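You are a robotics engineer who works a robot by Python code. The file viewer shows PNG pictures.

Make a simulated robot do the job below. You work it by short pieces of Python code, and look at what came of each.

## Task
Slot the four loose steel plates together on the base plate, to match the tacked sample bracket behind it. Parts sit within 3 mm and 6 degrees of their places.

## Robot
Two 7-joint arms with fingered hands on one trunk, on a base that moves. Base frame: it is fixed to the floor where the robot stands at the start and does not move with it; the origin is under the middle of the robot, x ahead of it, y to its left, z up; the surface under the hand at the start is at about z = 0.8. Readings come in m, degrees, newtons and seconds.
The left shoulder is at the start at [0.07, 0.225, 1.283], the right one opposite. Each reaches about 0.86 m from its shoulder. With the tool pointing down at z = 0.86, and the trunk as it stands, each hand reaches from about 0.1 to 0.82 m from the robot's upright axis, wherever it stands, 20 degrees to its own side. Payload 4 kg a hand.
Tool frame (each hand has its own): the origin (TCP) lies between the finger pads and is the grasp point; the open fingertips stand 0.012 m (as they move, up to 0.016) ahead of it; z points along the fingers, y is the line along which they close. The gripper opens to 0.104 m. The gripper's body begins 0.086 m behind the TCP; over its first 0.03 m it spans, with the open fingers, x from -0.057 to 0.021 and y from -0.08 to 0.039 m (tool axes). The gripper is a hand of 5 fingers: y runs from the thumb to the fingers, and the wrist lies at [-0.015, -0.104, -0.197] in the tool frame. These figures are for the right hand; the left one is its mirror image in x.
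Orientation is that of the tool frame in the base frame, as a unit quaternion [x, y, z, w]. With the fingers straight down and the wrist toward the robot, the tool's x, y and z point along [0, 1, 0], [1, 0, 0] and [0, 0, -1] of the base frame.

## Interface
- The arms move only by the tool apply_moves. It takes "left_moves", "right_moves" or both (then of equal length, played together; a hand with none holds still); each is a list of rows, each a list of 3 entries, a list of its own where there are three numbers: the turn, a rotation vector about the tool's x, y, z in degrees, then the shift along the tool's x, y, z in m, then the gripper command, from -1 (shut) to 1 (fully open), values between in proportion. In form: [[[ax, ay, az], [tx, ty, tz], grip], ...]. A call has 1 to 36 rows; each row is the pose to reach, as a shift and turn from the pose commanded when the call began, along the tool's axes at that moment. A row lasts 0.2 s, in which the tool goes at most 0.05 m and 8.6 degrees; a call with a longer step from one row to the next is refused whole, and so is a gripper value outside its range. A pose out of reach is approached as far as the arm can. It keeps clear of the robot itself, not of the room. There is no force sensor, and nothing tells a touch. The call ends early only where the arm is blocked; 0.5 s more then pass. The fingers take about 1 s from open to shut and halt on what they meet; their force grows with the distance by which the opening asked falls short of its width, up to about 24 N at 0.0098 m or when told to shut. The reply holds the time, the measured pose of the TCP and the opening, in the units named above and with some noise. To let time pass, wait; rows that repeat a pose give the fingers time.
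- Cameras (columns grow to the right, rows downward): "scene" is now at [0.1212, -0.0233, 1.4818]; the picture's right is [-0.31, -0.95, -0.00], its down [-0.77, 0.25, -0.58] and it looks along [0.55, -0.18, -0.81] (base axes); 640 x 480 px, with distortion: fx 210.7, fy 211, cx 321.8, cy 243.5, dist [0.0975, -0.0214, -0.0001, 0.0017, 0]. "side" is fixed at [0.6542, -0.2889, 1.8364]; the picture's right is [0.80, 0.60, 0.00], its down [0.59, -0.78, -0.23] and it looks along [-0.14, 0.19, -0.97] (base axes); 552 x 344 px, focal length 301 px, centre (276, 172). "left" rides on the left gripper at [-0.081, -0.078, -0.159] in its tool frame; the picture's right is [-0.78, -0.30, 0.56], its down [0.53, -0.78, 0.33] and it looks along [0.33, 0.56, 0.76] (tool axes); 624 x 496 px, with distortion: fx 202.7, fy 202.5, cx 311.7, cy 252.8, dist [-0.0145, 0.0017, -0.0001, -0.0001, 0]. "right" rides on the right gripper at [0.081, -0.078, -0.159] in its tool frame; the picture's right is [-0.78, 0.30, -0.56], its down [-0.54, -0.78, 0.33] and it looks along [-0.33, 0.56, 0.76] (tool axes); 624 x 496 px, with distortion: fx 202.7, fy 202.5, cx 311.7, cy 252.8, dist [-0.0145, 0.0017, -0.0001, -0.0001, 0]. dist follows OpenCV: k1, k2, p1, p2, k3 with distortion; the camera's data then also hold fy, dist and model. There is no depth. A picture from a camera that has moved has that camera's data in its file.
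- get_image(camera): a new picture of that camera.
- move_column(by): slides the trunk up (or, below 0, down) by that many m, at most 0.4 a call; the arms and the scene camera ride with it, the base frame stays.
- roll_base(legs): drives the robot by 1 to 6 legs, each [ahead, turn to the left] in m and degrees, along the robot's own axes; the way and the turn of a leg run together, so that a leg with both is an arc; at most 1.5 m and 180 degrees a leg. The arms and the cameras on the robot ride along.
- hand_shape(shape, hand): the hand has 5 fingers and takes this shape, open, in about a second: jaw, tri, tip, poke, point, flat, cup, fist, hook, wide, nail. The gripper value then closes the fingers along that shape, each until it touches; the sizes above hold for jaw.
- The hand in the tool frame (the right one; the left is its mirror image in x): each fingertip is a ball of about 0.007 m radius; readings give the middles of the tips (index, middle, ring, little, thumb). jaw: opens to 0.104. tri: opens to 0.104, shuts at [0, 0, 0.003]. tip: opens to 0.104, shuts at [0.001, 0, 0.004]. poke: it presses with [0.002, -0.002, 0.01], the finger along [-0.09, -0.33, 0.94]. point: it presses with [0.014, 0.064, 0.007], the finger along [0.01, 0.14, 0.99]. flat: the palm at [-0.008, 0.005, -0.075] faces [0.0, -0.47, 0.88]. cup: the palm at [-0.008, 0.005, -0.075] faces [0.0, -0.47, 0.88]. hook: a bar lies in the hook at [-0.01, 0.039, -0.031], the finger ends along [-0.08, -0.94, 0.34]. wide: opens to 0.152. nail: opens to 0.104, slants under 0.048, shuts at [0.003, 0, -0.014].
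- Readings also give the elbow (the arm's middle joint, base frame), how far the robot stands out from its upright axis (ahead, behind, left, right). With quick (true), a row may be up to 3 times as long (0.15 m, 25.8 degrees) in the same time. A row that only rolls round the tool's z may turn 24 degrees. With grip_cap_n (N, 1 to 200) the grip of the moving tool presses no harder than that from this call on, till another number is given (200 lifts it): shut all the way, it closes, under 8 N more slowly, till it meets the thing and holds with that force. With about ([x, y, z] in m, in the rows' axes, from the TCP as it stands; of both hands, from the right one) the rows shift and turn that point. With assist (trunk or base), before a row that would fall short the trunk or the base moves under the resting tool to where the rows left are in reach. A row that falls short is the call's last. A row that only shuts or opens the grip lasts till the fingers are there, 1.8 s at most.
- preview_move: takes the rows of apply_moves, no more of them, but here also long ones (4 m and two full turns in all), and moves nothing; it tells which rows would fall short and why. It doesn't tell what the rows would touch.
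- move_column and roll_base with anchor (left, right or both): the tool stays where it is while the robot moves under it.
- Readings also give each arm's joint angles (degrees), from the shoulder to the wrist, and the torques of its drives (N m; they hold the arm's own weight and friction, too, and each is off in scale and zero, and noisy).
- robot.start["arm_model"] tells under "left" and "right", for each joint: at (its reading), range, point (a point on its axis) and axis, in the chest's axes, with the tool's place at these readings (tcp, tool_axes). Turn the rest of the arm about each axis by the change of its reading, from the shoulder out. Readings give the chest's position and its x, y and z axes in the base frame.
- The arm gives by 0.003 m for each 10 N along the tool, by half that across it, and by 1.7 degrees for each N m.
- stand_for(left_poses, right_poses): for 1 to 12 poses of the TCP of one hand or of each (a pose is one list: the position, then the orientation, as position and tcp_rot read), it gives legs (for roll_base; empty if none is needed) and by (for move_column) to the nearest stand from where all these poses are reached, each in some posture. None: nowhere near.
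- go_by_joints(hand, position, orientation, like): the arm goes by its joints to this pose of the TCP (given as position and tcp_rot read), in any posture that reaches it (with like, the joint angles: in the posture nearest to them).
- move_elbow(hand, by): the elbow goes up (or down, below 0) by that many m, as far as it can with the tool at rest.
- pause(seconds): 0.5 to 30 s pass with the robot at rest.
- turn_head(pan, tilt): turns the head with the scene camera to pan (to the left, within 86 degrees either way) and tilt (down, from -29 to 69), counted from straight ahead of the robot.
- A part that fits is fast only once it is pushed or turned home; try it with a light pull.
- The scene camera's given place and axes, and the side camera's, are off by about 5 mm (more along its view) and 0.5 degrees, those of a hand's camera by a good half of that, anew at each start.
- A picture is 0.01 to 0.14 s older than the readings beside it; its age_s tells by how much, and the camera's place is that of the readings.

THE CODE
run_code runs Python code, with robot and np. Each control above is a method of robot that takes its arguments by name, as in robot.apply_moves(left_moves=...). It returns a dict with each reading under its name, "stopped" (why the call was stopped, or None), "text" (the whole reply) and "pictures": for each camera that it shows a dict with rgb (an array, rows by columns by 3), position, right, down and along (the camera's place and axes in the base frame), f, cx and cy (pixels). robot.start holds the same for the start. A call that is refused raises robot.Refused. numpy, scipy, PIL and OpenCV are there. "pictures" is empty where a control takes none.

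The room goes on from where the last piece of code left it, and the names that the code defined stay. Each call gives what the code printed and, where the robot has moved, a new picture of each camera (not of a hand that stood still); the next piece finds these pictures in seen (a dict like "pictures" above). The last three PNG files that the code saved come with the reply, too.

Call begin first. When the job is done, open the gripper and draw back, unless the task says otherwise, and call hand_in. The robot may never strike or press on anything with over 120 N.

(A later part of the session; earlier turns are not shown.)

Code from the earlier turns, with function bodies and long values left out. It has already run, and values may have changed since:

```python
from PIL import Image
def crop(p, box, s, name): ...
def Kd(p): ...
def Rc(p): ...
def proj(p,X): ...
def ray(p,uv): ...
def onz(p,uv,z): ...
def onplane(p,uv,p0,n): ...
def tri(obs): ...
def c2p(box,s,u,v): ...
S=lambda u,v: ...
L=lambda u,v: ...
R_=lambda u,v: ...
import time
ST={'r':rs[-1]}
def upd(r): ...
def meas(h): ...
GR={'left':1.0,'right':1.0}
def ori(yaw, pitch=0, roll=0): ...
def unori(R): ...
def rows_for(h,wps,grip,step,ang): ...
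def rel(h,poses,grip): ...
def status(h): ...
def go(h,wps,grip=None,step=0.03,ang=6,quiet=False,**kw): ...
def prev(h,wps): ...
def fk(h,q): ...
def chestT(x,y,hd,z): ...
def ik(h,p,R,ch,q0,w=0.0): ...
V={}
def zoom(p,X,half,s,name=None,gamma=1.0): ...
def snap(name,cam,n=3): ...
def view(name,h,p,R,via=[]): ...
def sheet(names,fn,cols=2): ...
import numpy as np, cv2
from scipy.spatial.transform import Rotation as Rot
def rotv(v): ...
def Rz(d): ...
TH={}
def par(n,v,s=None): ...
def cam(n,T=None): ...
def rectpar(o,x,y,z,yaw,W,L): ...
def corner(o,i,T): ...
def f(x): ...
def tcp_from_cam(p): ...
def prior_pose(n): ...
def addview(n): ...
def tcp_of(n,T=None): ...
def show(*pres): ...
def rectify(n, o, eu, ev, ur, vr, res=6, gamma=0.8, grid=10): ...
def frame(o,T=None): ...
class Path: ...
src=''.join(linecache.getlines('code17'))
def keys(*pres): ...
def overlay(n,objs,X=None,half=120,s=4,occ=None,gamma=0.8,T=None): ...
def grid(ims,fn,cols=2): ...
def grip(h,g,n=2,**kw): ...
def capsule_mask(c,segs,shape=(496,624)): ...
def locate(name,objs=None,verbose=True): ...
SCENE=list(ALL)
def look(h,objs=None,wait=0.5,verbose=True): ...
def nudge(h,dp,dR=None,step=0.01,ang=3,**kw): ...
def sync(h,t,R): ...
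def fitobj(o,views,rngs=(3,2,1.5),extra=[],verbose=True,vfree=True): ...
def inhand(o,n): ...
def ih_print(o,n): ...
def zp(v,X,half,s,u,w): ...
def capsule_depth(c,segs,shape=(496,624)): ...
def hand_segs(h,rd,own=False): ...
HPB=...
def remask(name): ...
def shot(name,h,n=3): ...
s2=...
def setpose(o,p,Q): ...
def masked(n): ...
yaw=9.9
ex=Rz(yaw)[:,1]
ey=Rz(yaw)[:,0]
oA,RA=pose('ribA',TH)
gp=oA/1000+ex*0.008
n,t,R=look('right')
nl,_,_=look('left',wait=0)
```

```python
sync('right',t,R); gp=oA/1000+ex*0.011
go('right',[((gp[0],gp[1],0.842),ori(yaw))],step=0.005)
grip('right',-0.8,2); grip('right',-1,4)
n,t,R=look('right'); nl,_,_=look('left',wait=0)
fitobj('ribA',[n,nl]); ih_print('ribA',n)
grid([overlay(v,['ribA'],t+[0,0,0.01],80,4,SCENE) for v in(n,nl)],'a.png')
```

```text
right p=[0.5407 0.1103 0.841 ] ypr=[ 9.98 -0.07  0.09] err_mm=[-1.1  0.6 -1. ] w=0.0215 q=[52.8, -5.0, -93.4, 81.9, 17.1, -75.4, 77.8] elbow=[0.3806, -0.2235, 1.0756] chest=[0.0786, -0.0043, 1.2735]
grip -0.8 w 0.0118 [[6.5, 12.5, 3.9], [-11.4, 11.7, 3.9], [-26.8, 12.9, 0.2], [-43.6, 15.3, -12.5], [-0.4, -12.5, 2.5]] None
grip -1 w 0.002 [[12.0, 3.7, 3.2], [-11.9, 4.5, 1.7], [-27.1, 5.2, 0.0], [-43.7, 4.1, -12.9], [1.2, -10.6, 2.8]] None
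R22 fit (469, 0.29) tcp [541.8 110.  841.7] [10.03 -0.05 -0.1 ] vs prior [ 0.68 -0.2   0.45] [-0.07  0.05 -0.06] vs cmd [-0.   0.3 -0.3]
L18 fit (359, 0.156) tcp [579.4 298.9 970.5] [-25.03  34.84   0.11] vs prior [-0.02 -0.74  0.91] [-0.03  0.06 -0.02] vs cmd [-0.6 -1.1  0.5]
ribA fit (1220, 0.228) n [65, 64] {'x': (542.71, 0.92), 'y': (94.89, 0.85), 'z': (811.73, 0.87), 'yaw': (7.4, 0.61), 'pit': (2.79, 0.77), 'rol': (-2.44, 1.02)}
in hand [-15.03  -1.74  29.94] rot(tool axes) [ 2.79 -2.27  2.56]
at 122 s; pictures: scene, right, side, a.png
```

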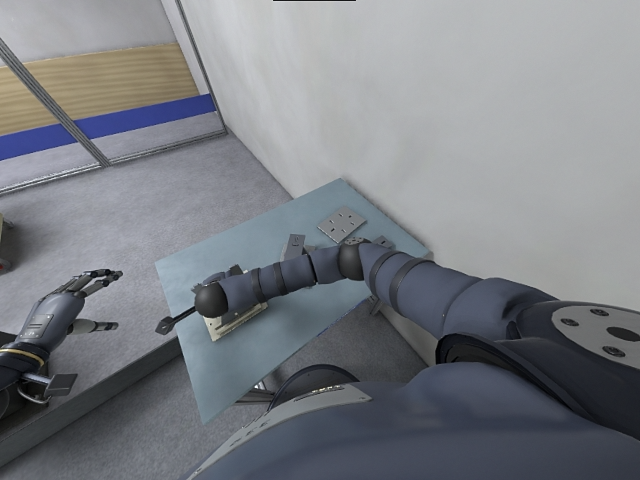

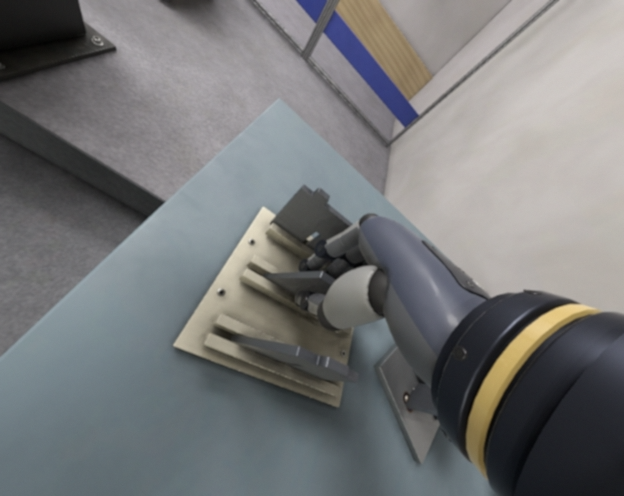

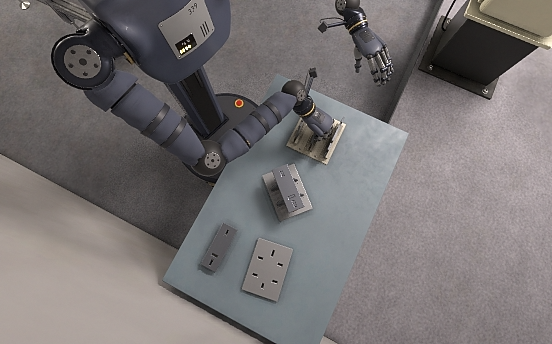

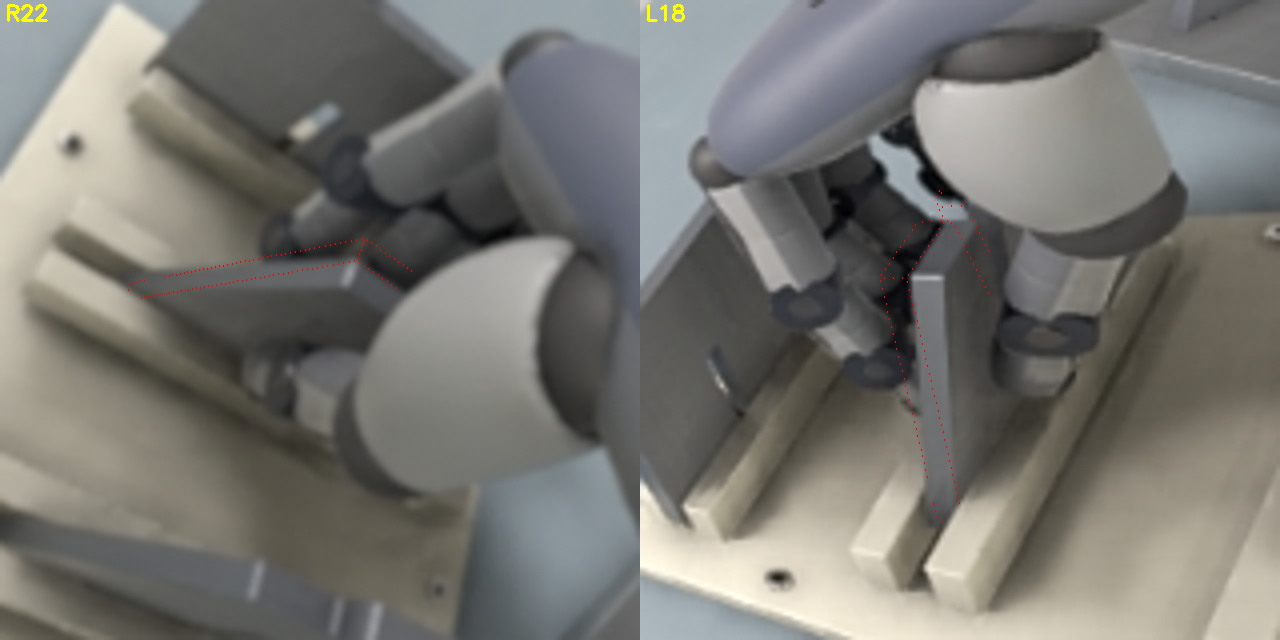

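```python
def score(o,views):
    tot=0;cnt=0
    for n in views:
        for s in samples(n,[o],SCENE,TH,1.5):
            uv,tg=s['uv'],s['tg']; nm=np.c_[-tg[:,1],tg[:,0]]; im=V[n]['f32']
            def at(d):
                q=(uv+nm*d).astype(np.float32)[None]; return cv2.remap(im,q[...,0],q[...,1],cv2.INTER_LINEAR)[0]
            g=np.linalg.norm(at(0.6)-at(-0.6),axis=1); g1=np.linalg.norm(at(1.8)-at(0.6),axis=1); g2=np.linalg.norm(at(-1.8)-at(-0.6),axis=1)
            tot+=np.sum(np.sqrt(g)-0.35*np.sqrt(g1)-0.35*np.sqrt(g2)); cnt+=len(g)
    return tot/(cnt+20)
def multifit(o,views,starts,rngs=(3,2,1.5)):
    best=[]
    for p,Q in starts:
        setpose(o,p,Q)
        try: fitobj(o,views,rngs,verbose=False,vfree=False)
        except Exception as e: continue
        best.append((score(o,views),pose(o,TH)))
    best.sort(key=lambda b:-b[0]); print('scores',np.round([b[0] for b in best[:6]],2))
    setpose(o,*best[0][1]); fitobj(o,views,(1.5,1.5))
def perturb(p,Q,piv,rots,shifts=[(0,0,0)]):
    out=[]
    for rv in rots:
        for sh in shifts:
            D=rotv(np.radians(rv)); out.append((p+Q@(np.array(piv)-D@np.array(piv)+np.array(sh)),Q@D))
    return out
multifit('ribA',[n,nl],perturb(oA,RA,(0,0,0),[(0,a,0) for a in(-9,-6,-3,0)]))
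ih_print('ribA',n)
grid([overlay(v,['ribA'],t+[0,0,0.01],80,4,SCENE) for v in(n,nl)],'a.png')
```

```text
scores [2.61 2.61 1.23 1.1 ]
ribA fit (1264, 0.205) n [94, 77] {'x': (542.82, 0.75), 'y': (100.62, 0.82), 'z': (814.81, 0.86), 'yaw': (10.08, 0.69), 'pit': (-4.16, 0.54), 'rol': (-0.28, 0.95)}
in hand [-9.43 -0.63 26.83] rot(tool axes) [-4.21 -0.16 -0.04]
at 122 s; pictures: a.png
```

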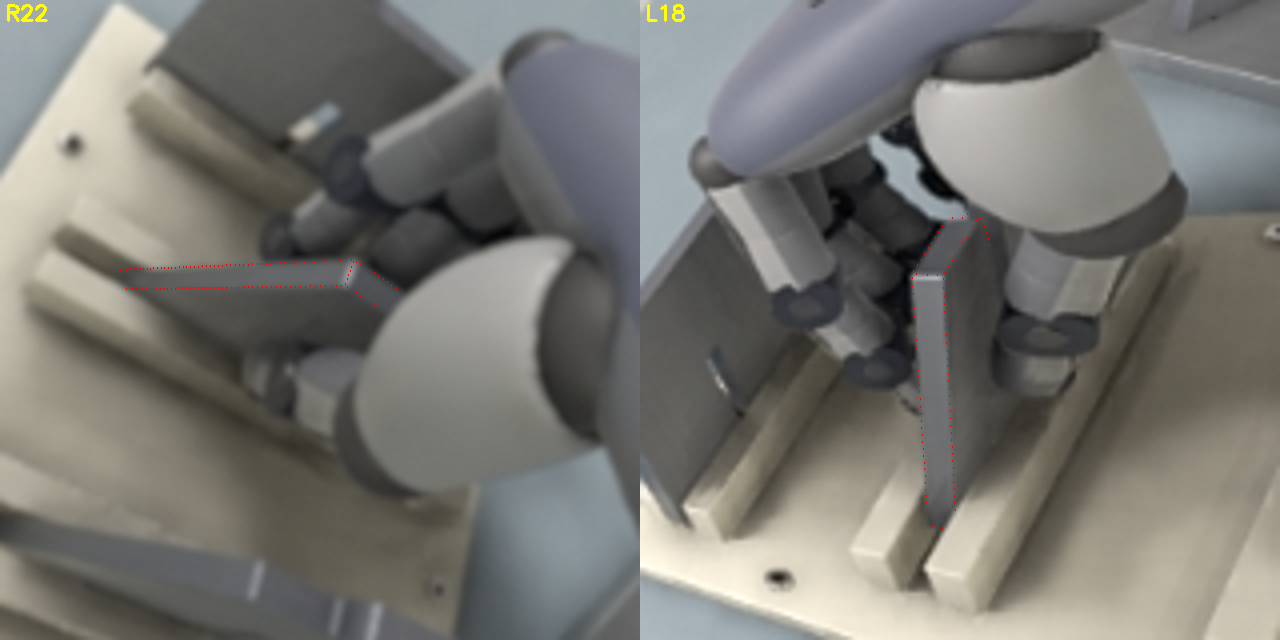

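```python
HELD={}
def predict(o):
    pl,Ql=HELD[o]; t,R=meas('right'); return t*1000+R.apply(pl),R.as_matrix()@Ql
def check(o,left=True,rots=[(0,0,0),(0,4,0),(0,-4,0)],piv=(0,0,30),fn='a.png',half=80,center=None):
    global n,nl,t,R
    setpose(o,*predict(o)); n,t,R=look('right'); vs=[n]
    if left: nl,_,_=look('left',wait=0); vs.append(nl)
    multifit(o,vs,perturb(*predict(o),piv,rots)); ih_print(o,n); HELD[o]=inhand(o,n)
    grid([overlay(v,[o],pose(o,TH)[0]/1000+[0,0,0.025] if center is None else center,half,4,SCENE) for v in vs],fn)
HELD['ribA']=inhand('ribA',n)
nudge('right',ey*0.0025,step=0.002)
nudge('right',[0,0,0.024],step=0.004)
print(np.round(np.array(ST['r']['right_fingertips'])*1000,1).tolist())
check('ribA',rots=[(0,a,b) for a in(-4,0,4,8) for b in(0,4)])
```

```text
right p=[0.5427 0.1106 0.8421] ypr=[10.3  -0.09 -0.07] err_mm=[-1.6  0.4  0.1] w=0.0023 q=[52.9, -5.0, -93.2, 81.6, 17.4, -75.0, 77.4] elbow=[0.38, -0.227, 1.0752] chest=[0.0785, -0.0041, 1.2734]
right p=[0.5443 0.1081 0.8687] ypr=[10.23  0.07 -0.09] err_mm=[ 0.  -2.1  2.7] w=0.0014 q=[54.5, -4.4, -91.3, 85.2, 18.8, -78.4, 76.5] elbow=[0.383, -0.2315, 1.0844] chest=[0.079, -0.0042, 1.2734]
[[6.6, 4.9, 2.8], [-11.4, 3.7, 2.1], [-27.1, 5.2, 0.0], [-42.5, 3.3, -11.7], [1.4, -9.9, 1.9]]
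R23 fit (486, 0.222) tcp [544.4 108.5 867. ] [10.11 -0.04 -0.02] vs prior [ 0.16 -0.19 -0.59] [-0.05  0.07 -0.02] vs cmd [ 0.1 -1.7  1. ]
L19 fit (374, 0.156) tcp [579.3 299.  970.5] [-25.01  34.86   0.1 ] vs prior [-0.16 -0.44  0.9 ] [-0.04  0.05 -0.03] vs cmd [-0.7 -1.   0.5]
scores [2.12 2.01 1.98 1.94 1.75 1.02]
ribA fit (1257, 0.174) n [117, 96] {'x': (547.45, 0.58), 'y': (100.34, 0.52), 'z': (827.74, 0.53), 'yaw': (11.88, 0.58), 'pit': (-2.95, 0.3), 'rol': (3.5, 0.49)}
in hand [-8.59  1.6  39.26] rot(tool axes) [-2.93  3.58 -1.86]
at 125 s; pictures: scene, right, side, a.png
```

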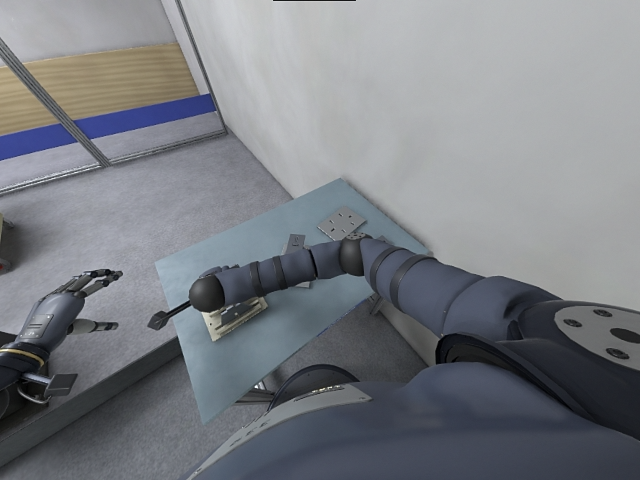

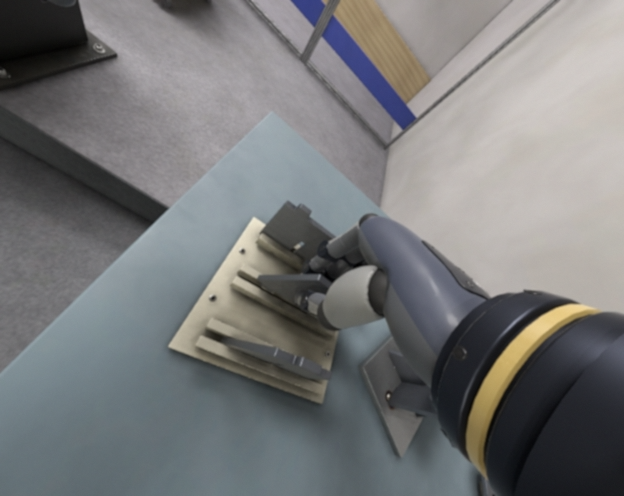

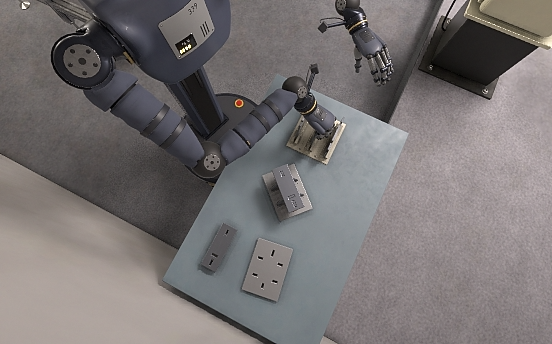

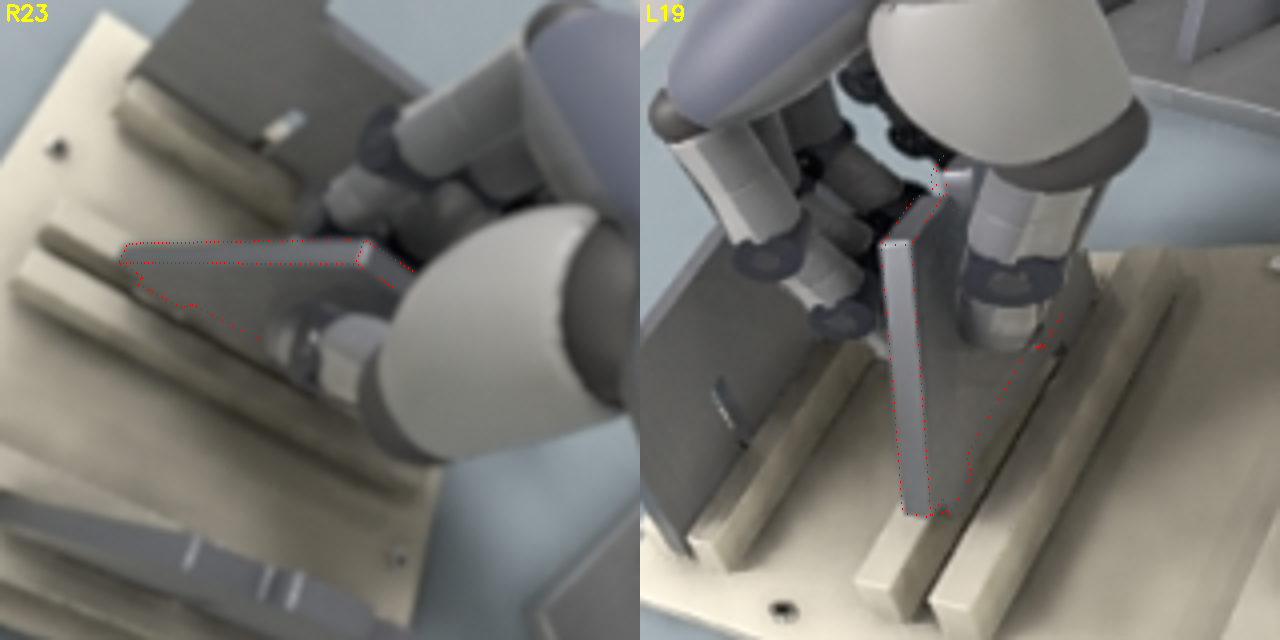

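```python
upd(robot.pause(seconds=4))
print(np.round(np.array(ST['r']['right_fingertips'])*1000,1).tolist(),ST['r']['right_grip_width'])
check('ribA',rots=[(0,0,0),(0,3,0),(0,-3,0),(3,0,0),(-3,0,0)])
```

```text
[[7.0, 5.0, 3.3], [-10.5, 4.9, 3.4], [-26.8, 5.3, -0.2], [-41.8, 4.1, -11.5], [0.8, -10.1, 2.4]] 0.0014
R24 fit (491, 0.24) tcp [543.9 108.6 867.3] [ 9.8  -0.11  0.02] vs prior [ 0.14  0.16 -0.64] [-0.03  0.05 -0.02] vs cmd [-0.3 -1.6  1.3]
L20 fit (367, 0.163) tcp [579.4 299.1 970.4] [-25.01  34.86   0.1 ] vs prior [-0.09 -0.44  0.86] [-0.04  0.05 -0.03] vs cmd [-0.6 -0.9  0.4]
scores [2.34 2.33 2.32 2.32 2.32]
ribA fit (1342, 0.18) n [113, 108] {'x': (547.19, 0.35), 'y': (100.43, 0.51), 'z': (827.6, 0.55), 'yaw': (11.51, 0.41), 'pit': (-3.07, 0.17), 'rol': (4.15, 0.48)}
in hand [-8.66  1.88 39.63] rot(tool axes) [-3.12  4.18 -1.83]
at 129 s; pictures: scene, side, a.png
```

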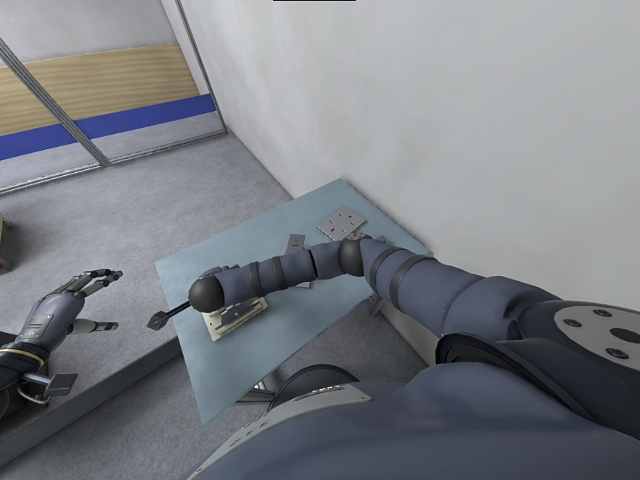

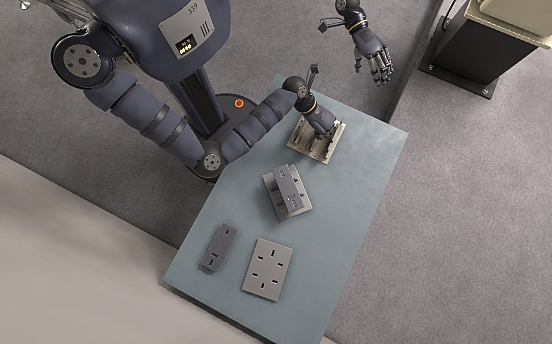

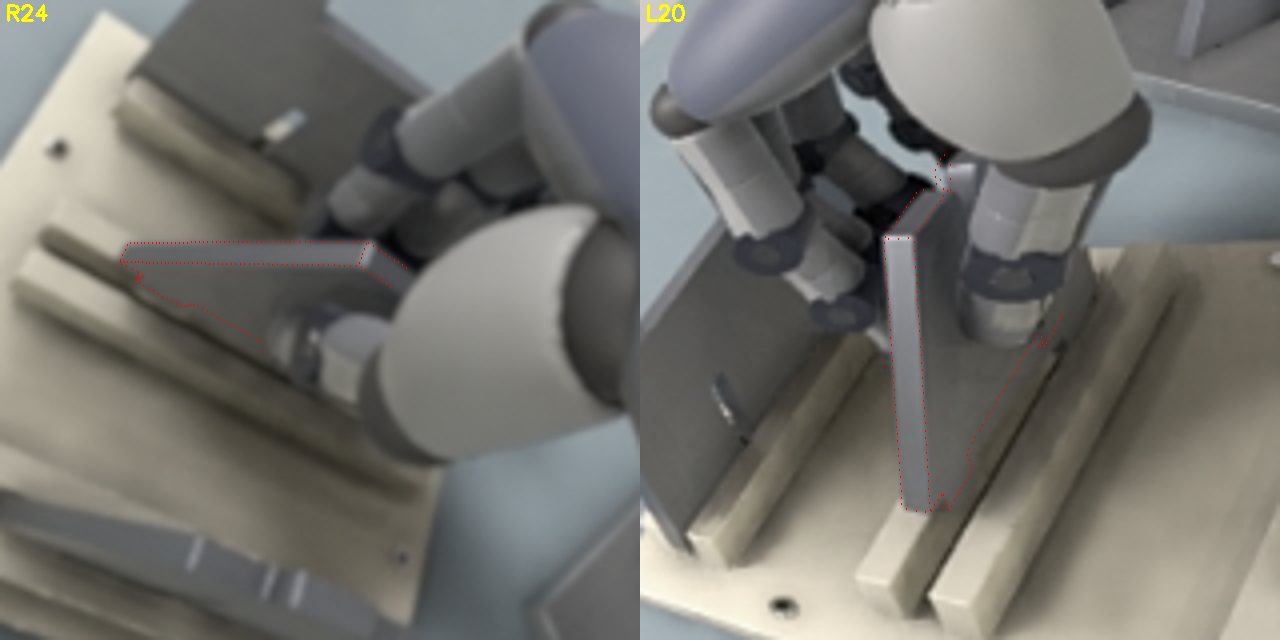

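```python
def enh(v,X,half,s,lo=30,hi=170):
    c=proj(cam(v),X)[0]; hx,hy=(half,half) if np.isscalar(half) else half; box=(int(c[0]-hx),int(c[1]-hy),int(c[0]+hx),int(c[1]+hy))
    a=((V[v]['f32']-lo)/(hi-lo)).clip(0,1)**0.8*255
    im=Image.fromarray(a.astype(np.uint8)).crop(box); return np.array(im.resize((im.width*s,im.height*s),Image.BICUBIC))
X=pose('ribA',TH)[0]/1000+[0,0,0.025]
grid([enh(n,X,60,6),enh(nl,X,60,6)],'a.png')
```

```text
at 129 s; pictures: a.png
```

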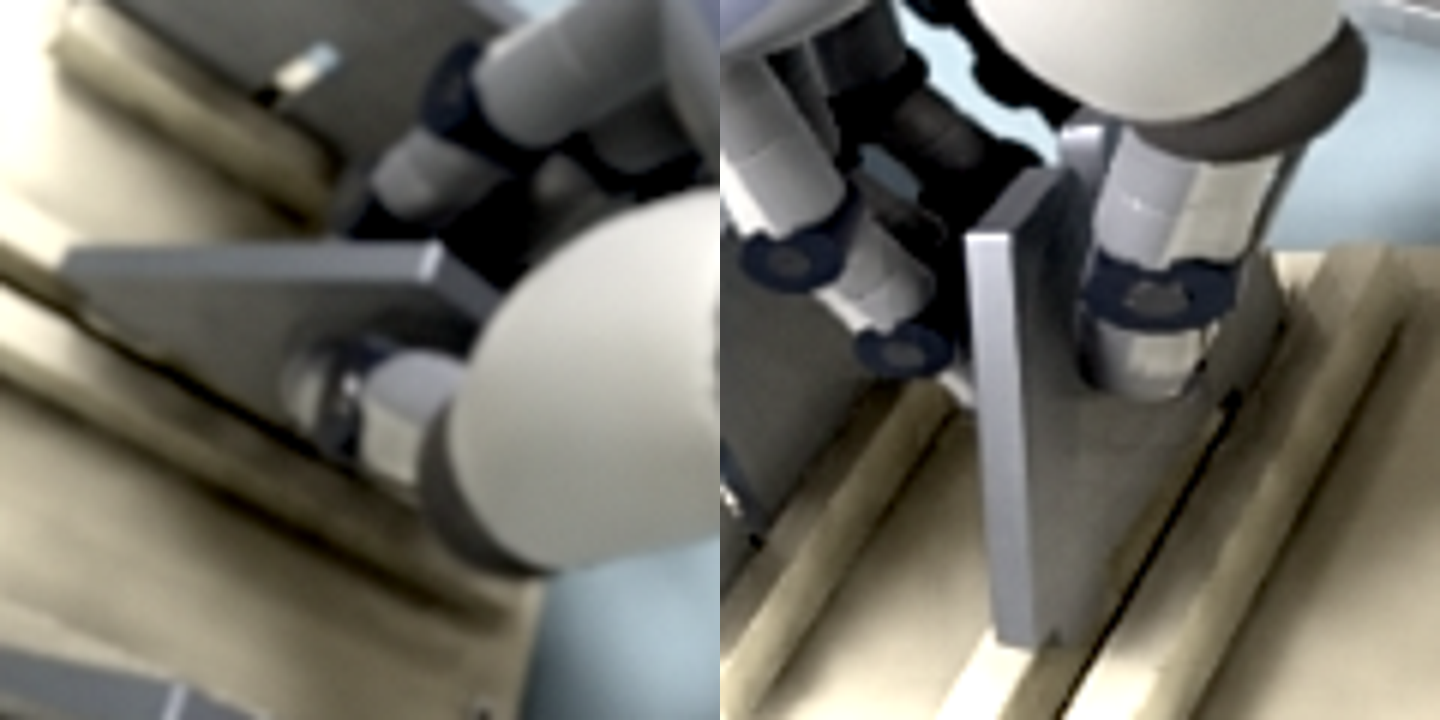

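```python
p,Q=pose('ribA',TH)
multifit('ribA',[n,nl],perturb(p,Q,(0,35,35),[(a,0,c) for a in(-2,2,5) for c in(-10,-7,-4)]))
ih_print('ribA',n); HELD['ribA']=inhand('ribA',n)
grid([overlay(v,['ribA'],X,60,6,SCENE) for v in(n,nl)],'a.png')
```

```text
scores [2.59 2.59 2.59 2.58 2.55 2.46]
ribA fit (1341, 0.192) n [108, 106] {'x': (543.87, 0.4), 'y': (101.02, 0.48), 'z': (826.78, 0.6), 'yaw': (8.79, 0.51), 'pit': (-0.83, 0.18), 'rol': (6.15, 0.51)}
in hand [-7.53 -1.28 40.45] rot(tool axes) [-0.99  6.14  0.95]
at 129 s; pictures: a.png
```

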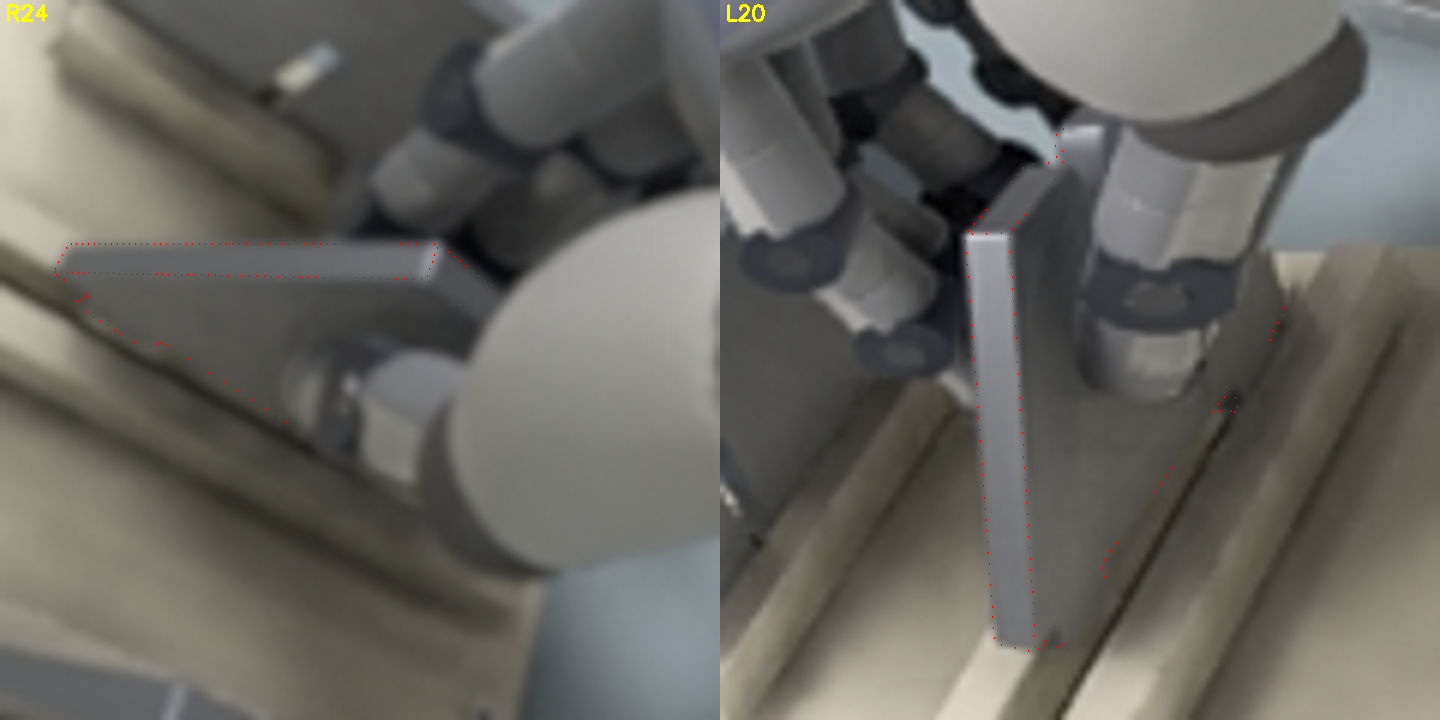

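```python
nudge('right',[0,0,0.010],step=0.002)
print(np.round(np.array(ST['r']['right_fingertips'])*1000,1).tolist(),ST['r']['right_grip_width'])
check('ribA',rots=[(a,b,c) for a in(0,4) for b in(-4,0,4) for c in(0,-5)],half=60)
```

```text
right p=[0.5432 0.1101 0.876 ] ypr=[ 9.57 -0.    0.  ] err_mm=[-1.1 -0.1  0. ] w=0.0016 q=[55.7, -4.8, -91.2, 86.0, 19.9, -79.8, 77.2] elbow=[0.3887, -0.2304, 1.0856] chest=[0.0789, -0.0041, 1.2727]
[[8.2, 6.3, 2.3], [-10.5, 4.9, 3.4], [-28.3, 3.9, -0.8], [-41.8, 3.6, -12.8], [0.8, -10.1, 2.4]] 0.0016
R25 fit (471, 0.21) tcp [543.7 110.1 876.4] [ 9.55 -0.06  0.  ] vs prior [ 0.33 -0.09  0.59] [ 0.    0.01 -0.03] vs cmd [-0.6 -0.1  0.4]
L21 fit (375, 0.163) tcp [579.4 299.2 970.4] [-25.03  34.89   0.09] vs prior [-0.11 -0.42  0.88] [-0.06  0.04 -0.06] vs cmd [-0.6 -0.8  0.4]
scores [1.77 1.72 1.3  1.21 1.15 1.07]
ribA fit (1312, 0.191) n [83, 104] {'x': (541.05, 0.34), 'y': (102.11, 0.42), 'z': (835.79, 0.49), 'yaw': (-0.2, 0.44), 'pit': (4.77, 0.18), 'rol': (7.46, 0.36)}
in hand [-7.43 -3.85 40.67] rot(tool axes) [ 4.06  7.85 10.04]
at 131 s; pictures: scene, right, side, a.png
```

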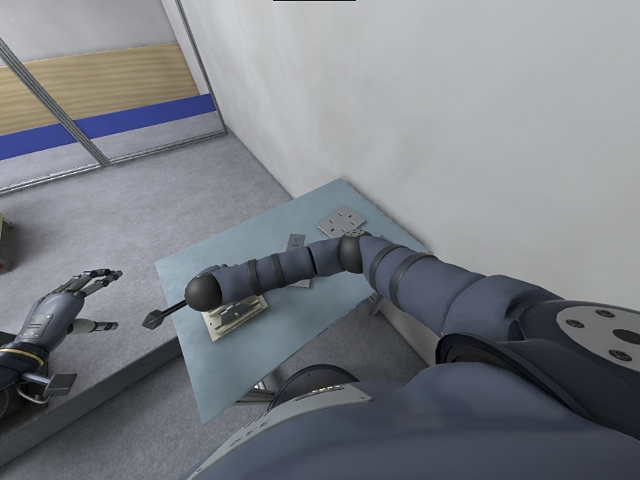

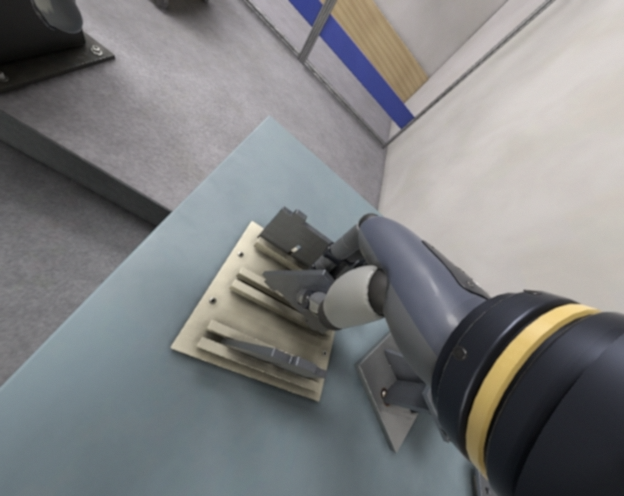

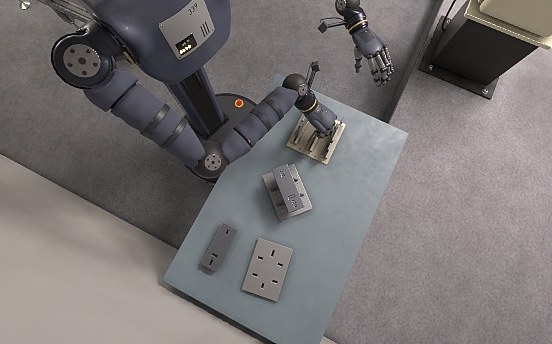

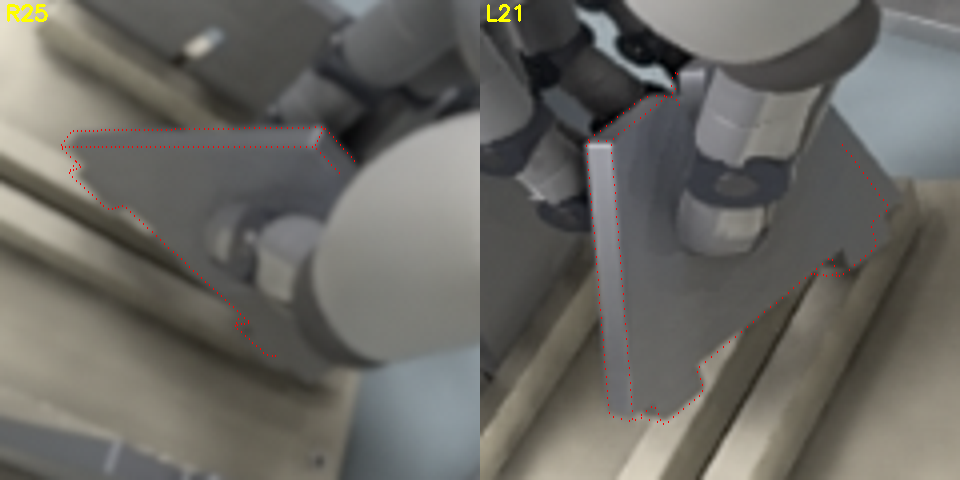

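```python
nudge('right',[0,0,0.012],step=0.003)
check('ribA',rots=[(a,b,c) for a in(0,3) for b in(-3,0,3) for c in(0,-4)],half=60)
for i in range(2):
    upd(robot.pause(seconds=5))
    print(np.round(np.array(ST['r']['right_fingertips'])*1000,1).tolist(),ST['r']['right_grip_width'])
    check('ribA',rots=[(0,0,0),(0,0,-3),(0,2,0)],half=70,fn='b.png')
```

```text
right p=[0.5428 0.1102 0.89  ] ypr=[ 9.66 -0.    0.  ] err_mm=[-1.5  0.   2. ] w=0.0016 q=[56.5, -4.7, -90.2, 87.4, 20.7, -81.3, 76.7] elbow=[0.3949, -0.2273, 1.0932] chest=[0.0789, -0.0041, 1.2727]
R26 fit (461, 0.205) tcp [544.1 109.2 888.4] [ 9.57 -0.07  0.01] vs prior [ 0.4  -0.23  0.82] [-0.02  0.02 -0.05] vs cmd [-0.2 -0.9  0.4]
L22 fit (389, 0.184) tcp [579.4 299.2 970.4] [-25.02  34.89   0.05] vs prior [-0.11 -0.34  0.92] [-0.09  0.03 -0.05] vs cmd [-0.6 -0.8  0.4]
scores [3.23 3.23 3.23 3.23 3.23 3.18]
ribA fit (1366, 0.182) n [122, 112] {'x': (540.59, 0.21), 'y': (105.92, 0.28), 'z': (848.16, 0.35), 'yaw': (5.33, 0.13), 'pit': (5.23, 0.15), 'rol': (11.28, 0.21)}
in hand [-2.67 -3.96 40.32] rot(tool axes) [ 4.71 11.45  4.74]
[[10.3, 4.8, 3.4], [-11.4, 4.9, 3.1], [-28.7, 3.8, 0.6], [-42.3, 7.5, -13.4], [-1.4, -9.7, 2.9]] 0.0013
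R27 fit (459, 0.21) tcp [543.9 109.5 888.2] [ 9.59 -0.08  0.03] vs prior [ 0.38 -0.03  0.59] [-0.02  0.03 -0.04] vs cmd [-0.4 -0.7  0.2]
L23 fit (392, 0.174) tcp [579.4 299.3 970.4] [-25.01  34.89   0.05] vs prior [-0.15 -0.29  0.84] [-0.09  0.04 -0.05] vs cmd [-0.6 -0.7  0.4]
scores [2.46 1.73 1.2 ]
ribA fit (1343, 0.182) n [93, 107] {'x': (541.57, 0.36), 'y': (105.6, 0.55), 'z': (848.96, 0.52), 'yaw': (0.78, 0.58), 'pit': (2.58, 0.22), 'rol': (14.0, 0.59)}
in hand [-3.42 -2.86 39.3 ] rot(tool axes) [ 1.39 14.12  9.08]
[[6.0, 6.9, 4.3], [-10.8, 4.8, 2.8], [-26.9, 2.5, 0.1], [-42.3, 7.5, -13.4], [1.9, -8.3, 1.9]] 0.002
R28 fit (455, 0.199) tcp [543.9 109.5 888.2] [ 9.59 -0.07  0.02] vs prior [ 0.39 -0.05  0.57] [-0.02  0.02 -0.04] vs cmd [-0.4 -0.7  0.2]
L24 fit (395, 0.186) tcp [579.3 299.3 970.4] [-25.01  34.9    0.06] vs prior [-0.17 -0.32  0.85] [-0.08  0.03 -0.06] vs cmd [-0.7 -0.7  0.4]
scores [3.41 3.4  3.37]
ribA fit (1357, 0.183) n [115, 123] {'x': (539.91, 0.22), 'y': (108.99, 0.29), 'z': (847.05, 0.36), 'yaw': (1.78, 0.13), 'pit': (6.0, 0.16), 'rol': (15.74, 0.19)}
in hand [ 0.22 -3.96 41.18] rot(tool axes) [ 4.79 16.09  8.57]
at 144 s; pictures: scene, right, side, a.png, b.png
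```

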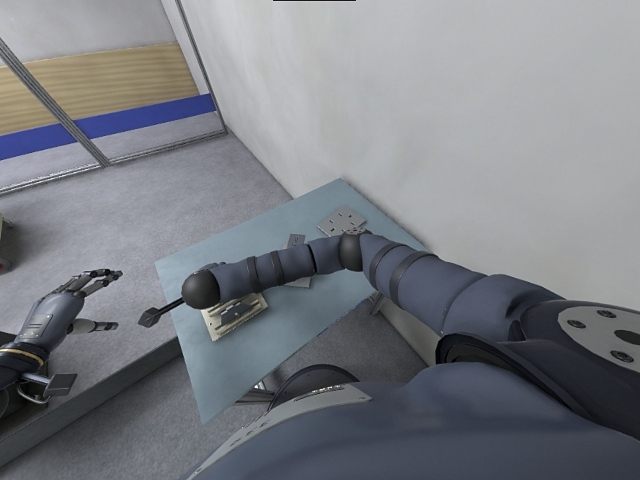

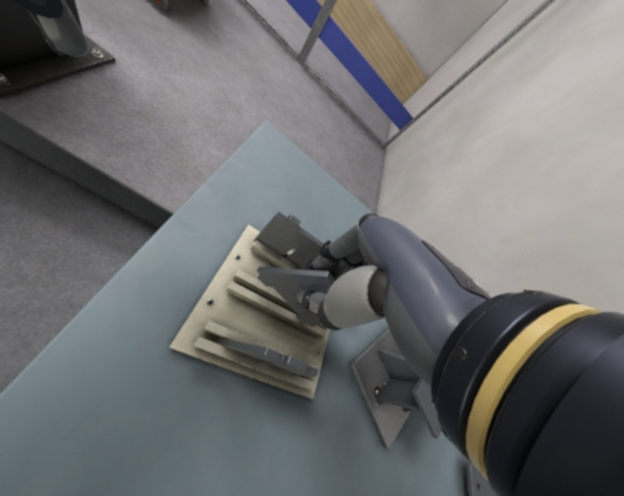

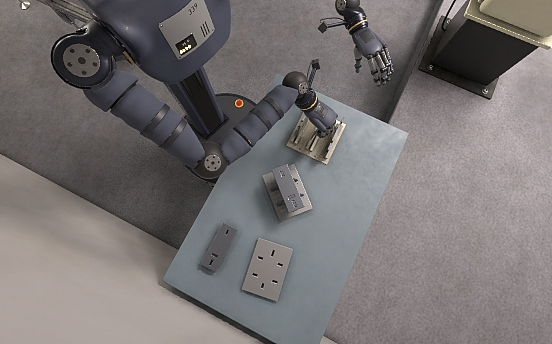

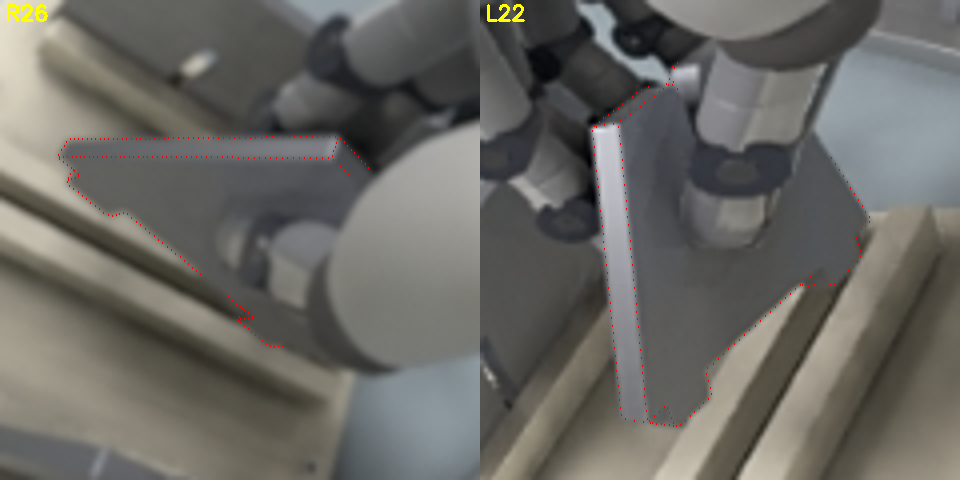

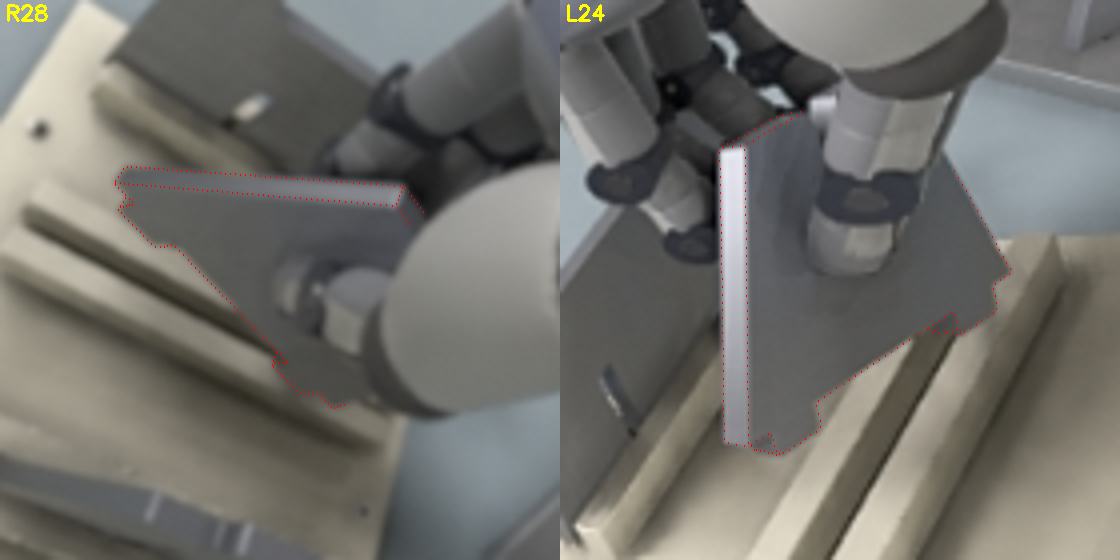

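```python
def tcp_for(o,p,Q):
    pl,Ql=HELD[o]; Rt=Q@Ql.T; return (np.array(p)-Rt@pl)/1000,Rot.from_matrix(Rt)
def move_obj(o,p,Q,step=0.005,ang=3,**kw):
    return go('right',[tcp_for(o,p,Q)],step=step,ang=ang,**kw)
def tips(): print('tips',np.round(np.array(ST['r']['right_fingertips'])*1000,1).tolist(),ST['r']['right_grip_width'],'t',ST['r']['time'])
sync('right',t,R)
slotA=np.array([543.3,100.0,834.0]); QA=Rz(10.1)
move_obj('ribA',slotA,QA,step=0.005,ang=4,grip_cap_n=13)
tips()
for i in range(3):
    check('ribA',rots=[(a,0,c) for a in(0,3) for c in(0,-4,4)],half=70,fn='a.png'); tips()
    if i<2: upd(robot.pause(seconds=1.5))
```

```text
right p=[0.5406 0.1115 0.8742] ypr=[ 19.72   3.64 -16.57] err_mm=[-0.4  0.2  0.5] w=0.0017 q=[53.7, -10.1, -94.2, 82.6, 10.8, -86.1, 64.1] elbow=[0.383, -0.1954, 1.0794] chest=[0.0787, -0.0041, 1.2731]
tips [[6.9, 5.2, 2.8], [-11.0, 6.3, 3.3], [-28.0, 4.6, 0.6], [-42.3, 7.5, -13.4], [-2.4, -11.0, 2.9]] 0.0017 t 145.4
R29 fit (720, 0.21) tcp [541.4 111.2 874. ] [ 19.62   3.58 -16.44] vs prior [ 0.34 -0.09 -0.24] [-0.08  0.05 -0.06] vs cmd [ 0.4 -0.   0.3]
L25 fit (341, 0.161) tcp [579.4 299.3 970.3] [-25.02  34.85   0.09] vs prior [ 0.   -0.41  0.88] [-0.05  0.05 -0.02] vs cmd [-0.6 -0.7  0.3]
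scores [1.5  1.49 1.48 1.46 1.34 1.34]
ribA fit (1589, 0.211) n [102, 97] {'x': (545.02, 0.28), 'y': (100.0, 0.4), 'z': (835.0, 0.36), 'yaw': (10.03, 0.29), 'pit': (-1.41, 0.23), 'rol': (1.39, 0.44)}
in hand [-0.3  -2.82 40.65] rot(tool axes) [ 3.44 17.36  9.25]
tips [[7.1, 6.3, 2.7], [-11.0, 6.3, 3.3], [-28.0, 4.6, 0.6], [-42.3, 7.5, -13.4], [-2.4, -11.0, 2.9]] 0.0017 t 146.0
R30 fit (711, 0.226) tcp [541.4 111.  874. ] [ 19.59   3.57 -16.4 ] vs prior [ 0.25 -0.14 -0.19] [-0.09  0.04 -0.04] vs cmd [ 0.5 -0.3  0.2]
L26 fit (342, 0.157) tcp [579.4 299.2 970.4] [-25.01  34.85   0.09] vs prior [-0.11 -0.42  0.82] [-0.04  0.06 -0.04] vs cmd [-0.6 -0.8  0.4]
scores [1.95 1.88 1.56 1.46 1.41 1.39]
ribA fit (1610, 0.208) n [114, 105] {'x': (545.63, 0.22), 'y': (102.35, 0.38), 'z': (834.1, 0.36), 'yaw': (16.13, 0.26), 'pit': (-3.97, 0.17), 'rol': (4.69, 0.48)}
in hand [ 2.05 -1.47 40.93] rot(tool axes) [-0.03 20.87  3.48]
tips [[7.1, 6.3, 2.7], [-11.4, 5.1, 4.2], [-28.5, 3.2, 0.6], [-42.3, 7.5, -13.4], [-0.1, -11.1, 2.1]] 0.0018 t 148.0
R31 fit (706, 0.23) tcp [541.4 111.  874. ] [ 19.59   3.57 -16.41] vs prior [ 0.24 -0.11 -0.2 ] [-0.09  0.04 -0.04] vs cmd [ 0.5 -0.2  0.2]
L27 fit (348, 0.157) tcp [579.4 299.1 970.4] [-25.01  34.85   0.09] vs prior [-0.11 -0.44  0.84] [-0.04  0.06 -0.04] vs cmd [-0.6 -0.9  0.4]
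scores [2.22 2.22 2.22 2.02 1.24 1.23]
ribA fit (1595, 0.205) n [114, 100] {'x': (544.56, 0.28), 'y': (100.8, 0.32), 'z': (834.38, 0.37), 'yaw': (11.62, 0.32), 'pit': (-4.44, 0.18), 'rol': (1.31, 0.38)}
in hand [ 0.87 -2.98 40.88] rot(tool axes) [ 0.2  17.14  8.02]
tips [[6.1, 6.2, 4.2], [-11.0, 5.4, 3.2], [-28.5, 3.2, 0.6], [-42.3, 7.5, -13.4], [-0.4, -10.4, 2.2]] 0.0029 t 150.0
at 150 s; pictures: scene, right, side, a.png
```

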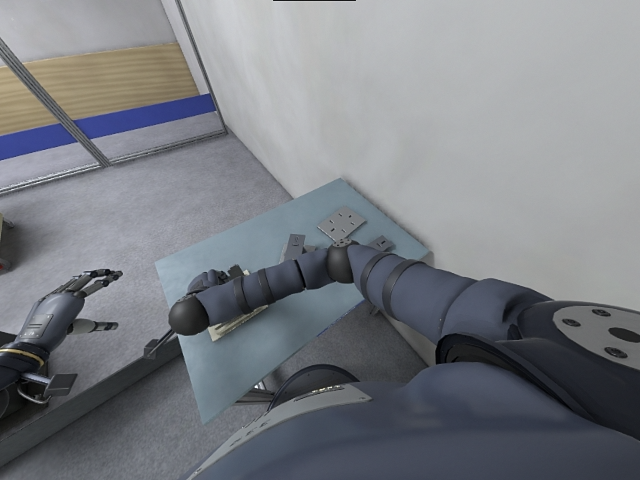

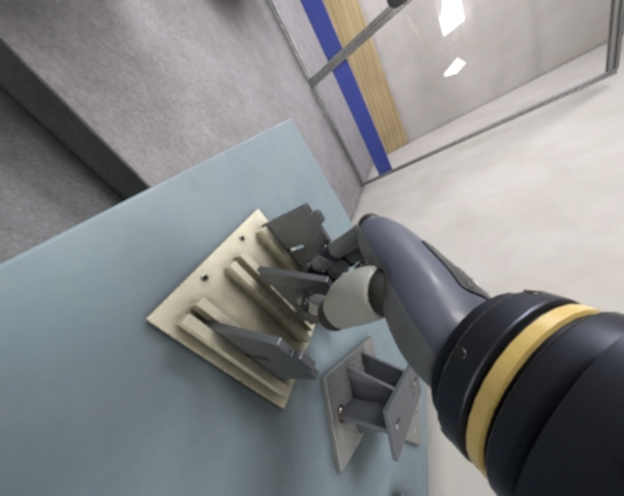

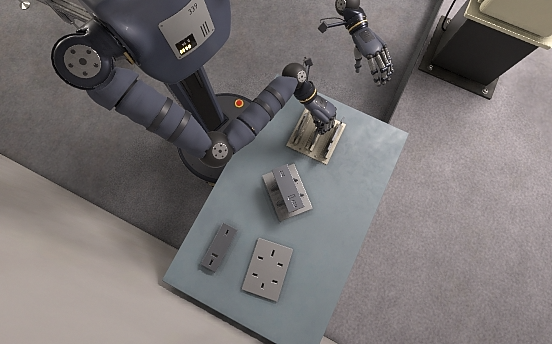

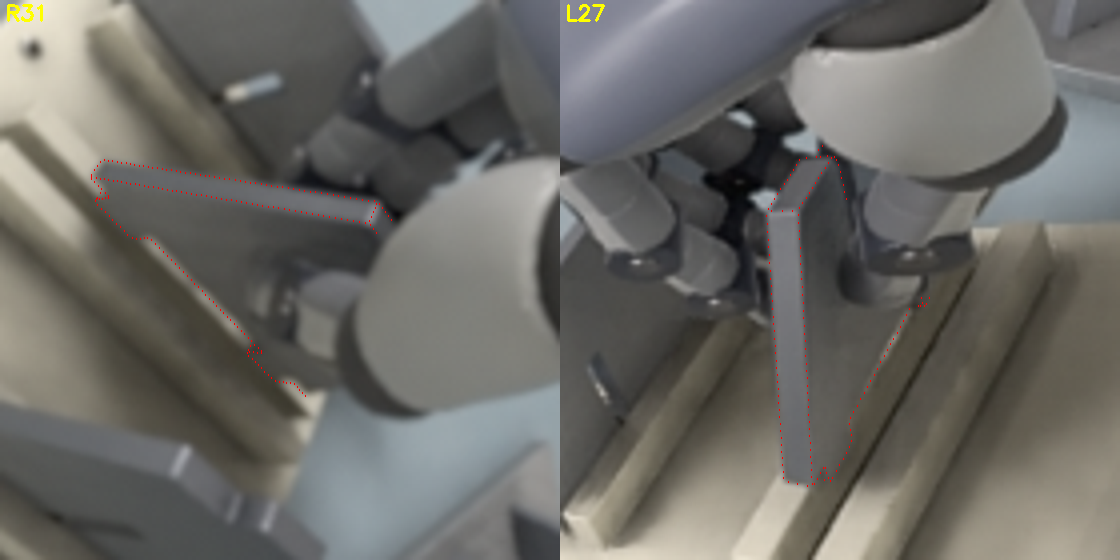

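```python
def jitter(camn,X,half=50,k=8,dt=0.0):
    fr=[]
    for i in range(k):
        p=robot.get_image(camera=camn)['pictures'][camn]; c=proj(p,X)[0].astype(int)
        fr.append(cv2.GaussianBlur(p['rgb'][max(c[1]-half,0):c[1]+half,max(c[0]-half,0):c[0]+half].astype(np.float32).mean(2),(0,0),0.8))
        if dt: time.sleep(dt)
    fr=np.array(fr); sd=fr.std(0); print('jitter p99',round(float(np.percentile(sd,99)),1),'mean',round(float(sd.mean()),2),'successive',np.round([np.percentile(abs(a-b),99) for a,b in zip(fr,fr[1:])],0))
    return np.dstack([cv2.resize((sd*12).clip(0,255).astype(np.uint8),None,fx=4,fy=4)]*3)
X=pose('ribA',TH)[0]/1000+[0,0,0.035]
ims=[jitter('left',X)]
grip('right',-1,5,grip_cap_n=8); ims.append(jitter('left',X))
upd(robot.pause(seconds=1)); tips(); ims.append(jitter('left',X))
grid(ims,'b.png',3)
check('ribA',rots=[(a,0,c) for a in(0,3) for c in(0,-4,4)],half=70,fn='a.png'); tips()
```

```text
jitter p99 4.3 mean 2.19 successive [6. 8. 3. 9. 9. 1. 8.]
grip -1 w 0.0029 [[5.7, 6.8, 4.1], [-9.7, 6.2, 2.9], [-28.5, 3.2, 0.6], [-42.3, 7.5, -13.4], [0.8, -11.4, 2.8]] None
jitter p99 9.1 mean 4.73 successive [ 7.  3.  3. 13. 20.  6. 29.]
tips [[5.7, 6.8, 4.1], [-9.7, 6.2, 2.9], [-28.5, 3.2, 0.6], [-42.3, 7.5, -13.4], [0.8, -11.4, 2.8]] 0.0021 t 152.4
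jitter p99 7.6 mean 3.92 successive [ 3.  6. 28. 22.  6.  1.  3.]
R32 fit (713, 0.229) tcp [541.4 111.  874. ] [ 19.59   3.56 -16.41] vs prior [ 0.28 -0.12 -0.19] [-0.09  0.04 -0.04] vs cmd [ 0.4 -0.3  0.2]
L28 fit (344, 0.148) tcp [579.4 299.1 970.4] [-25.02  34.85   0.09] vs prior [-0.08 -0.45  0.86] [-0.05  0.06 -0.02] vs cmd [-0.6 -0.9  0.4]
scores [2.52 2.52 2.52 2.52 1.2  1.14]
ribA fit (1622, 0.194) n [125, 123] {'x': (542.35, 0.19), 'y': (103.83, 0.29), 'z': (831.92, 0.29), 'yaw': (10.41, 0.21), 'pit': (-1.73, 0.13), 'rol': (6.79, 0.31)}
in hand [ 5.01 -4.17 42.18] rot(tool axes) [ 2.63 22.73  9.03]
tips [[5.7, 6.8, 4.1], [-9.7, 6.2, 2.9], [-28.5, 3.2, 0.6], [-42.3, 7.5, -13.4], [0.8, -11.4, 2.8]] 0.0021 t 152.9
at 153 s; pictures: scene, side, b.png, a.png
```

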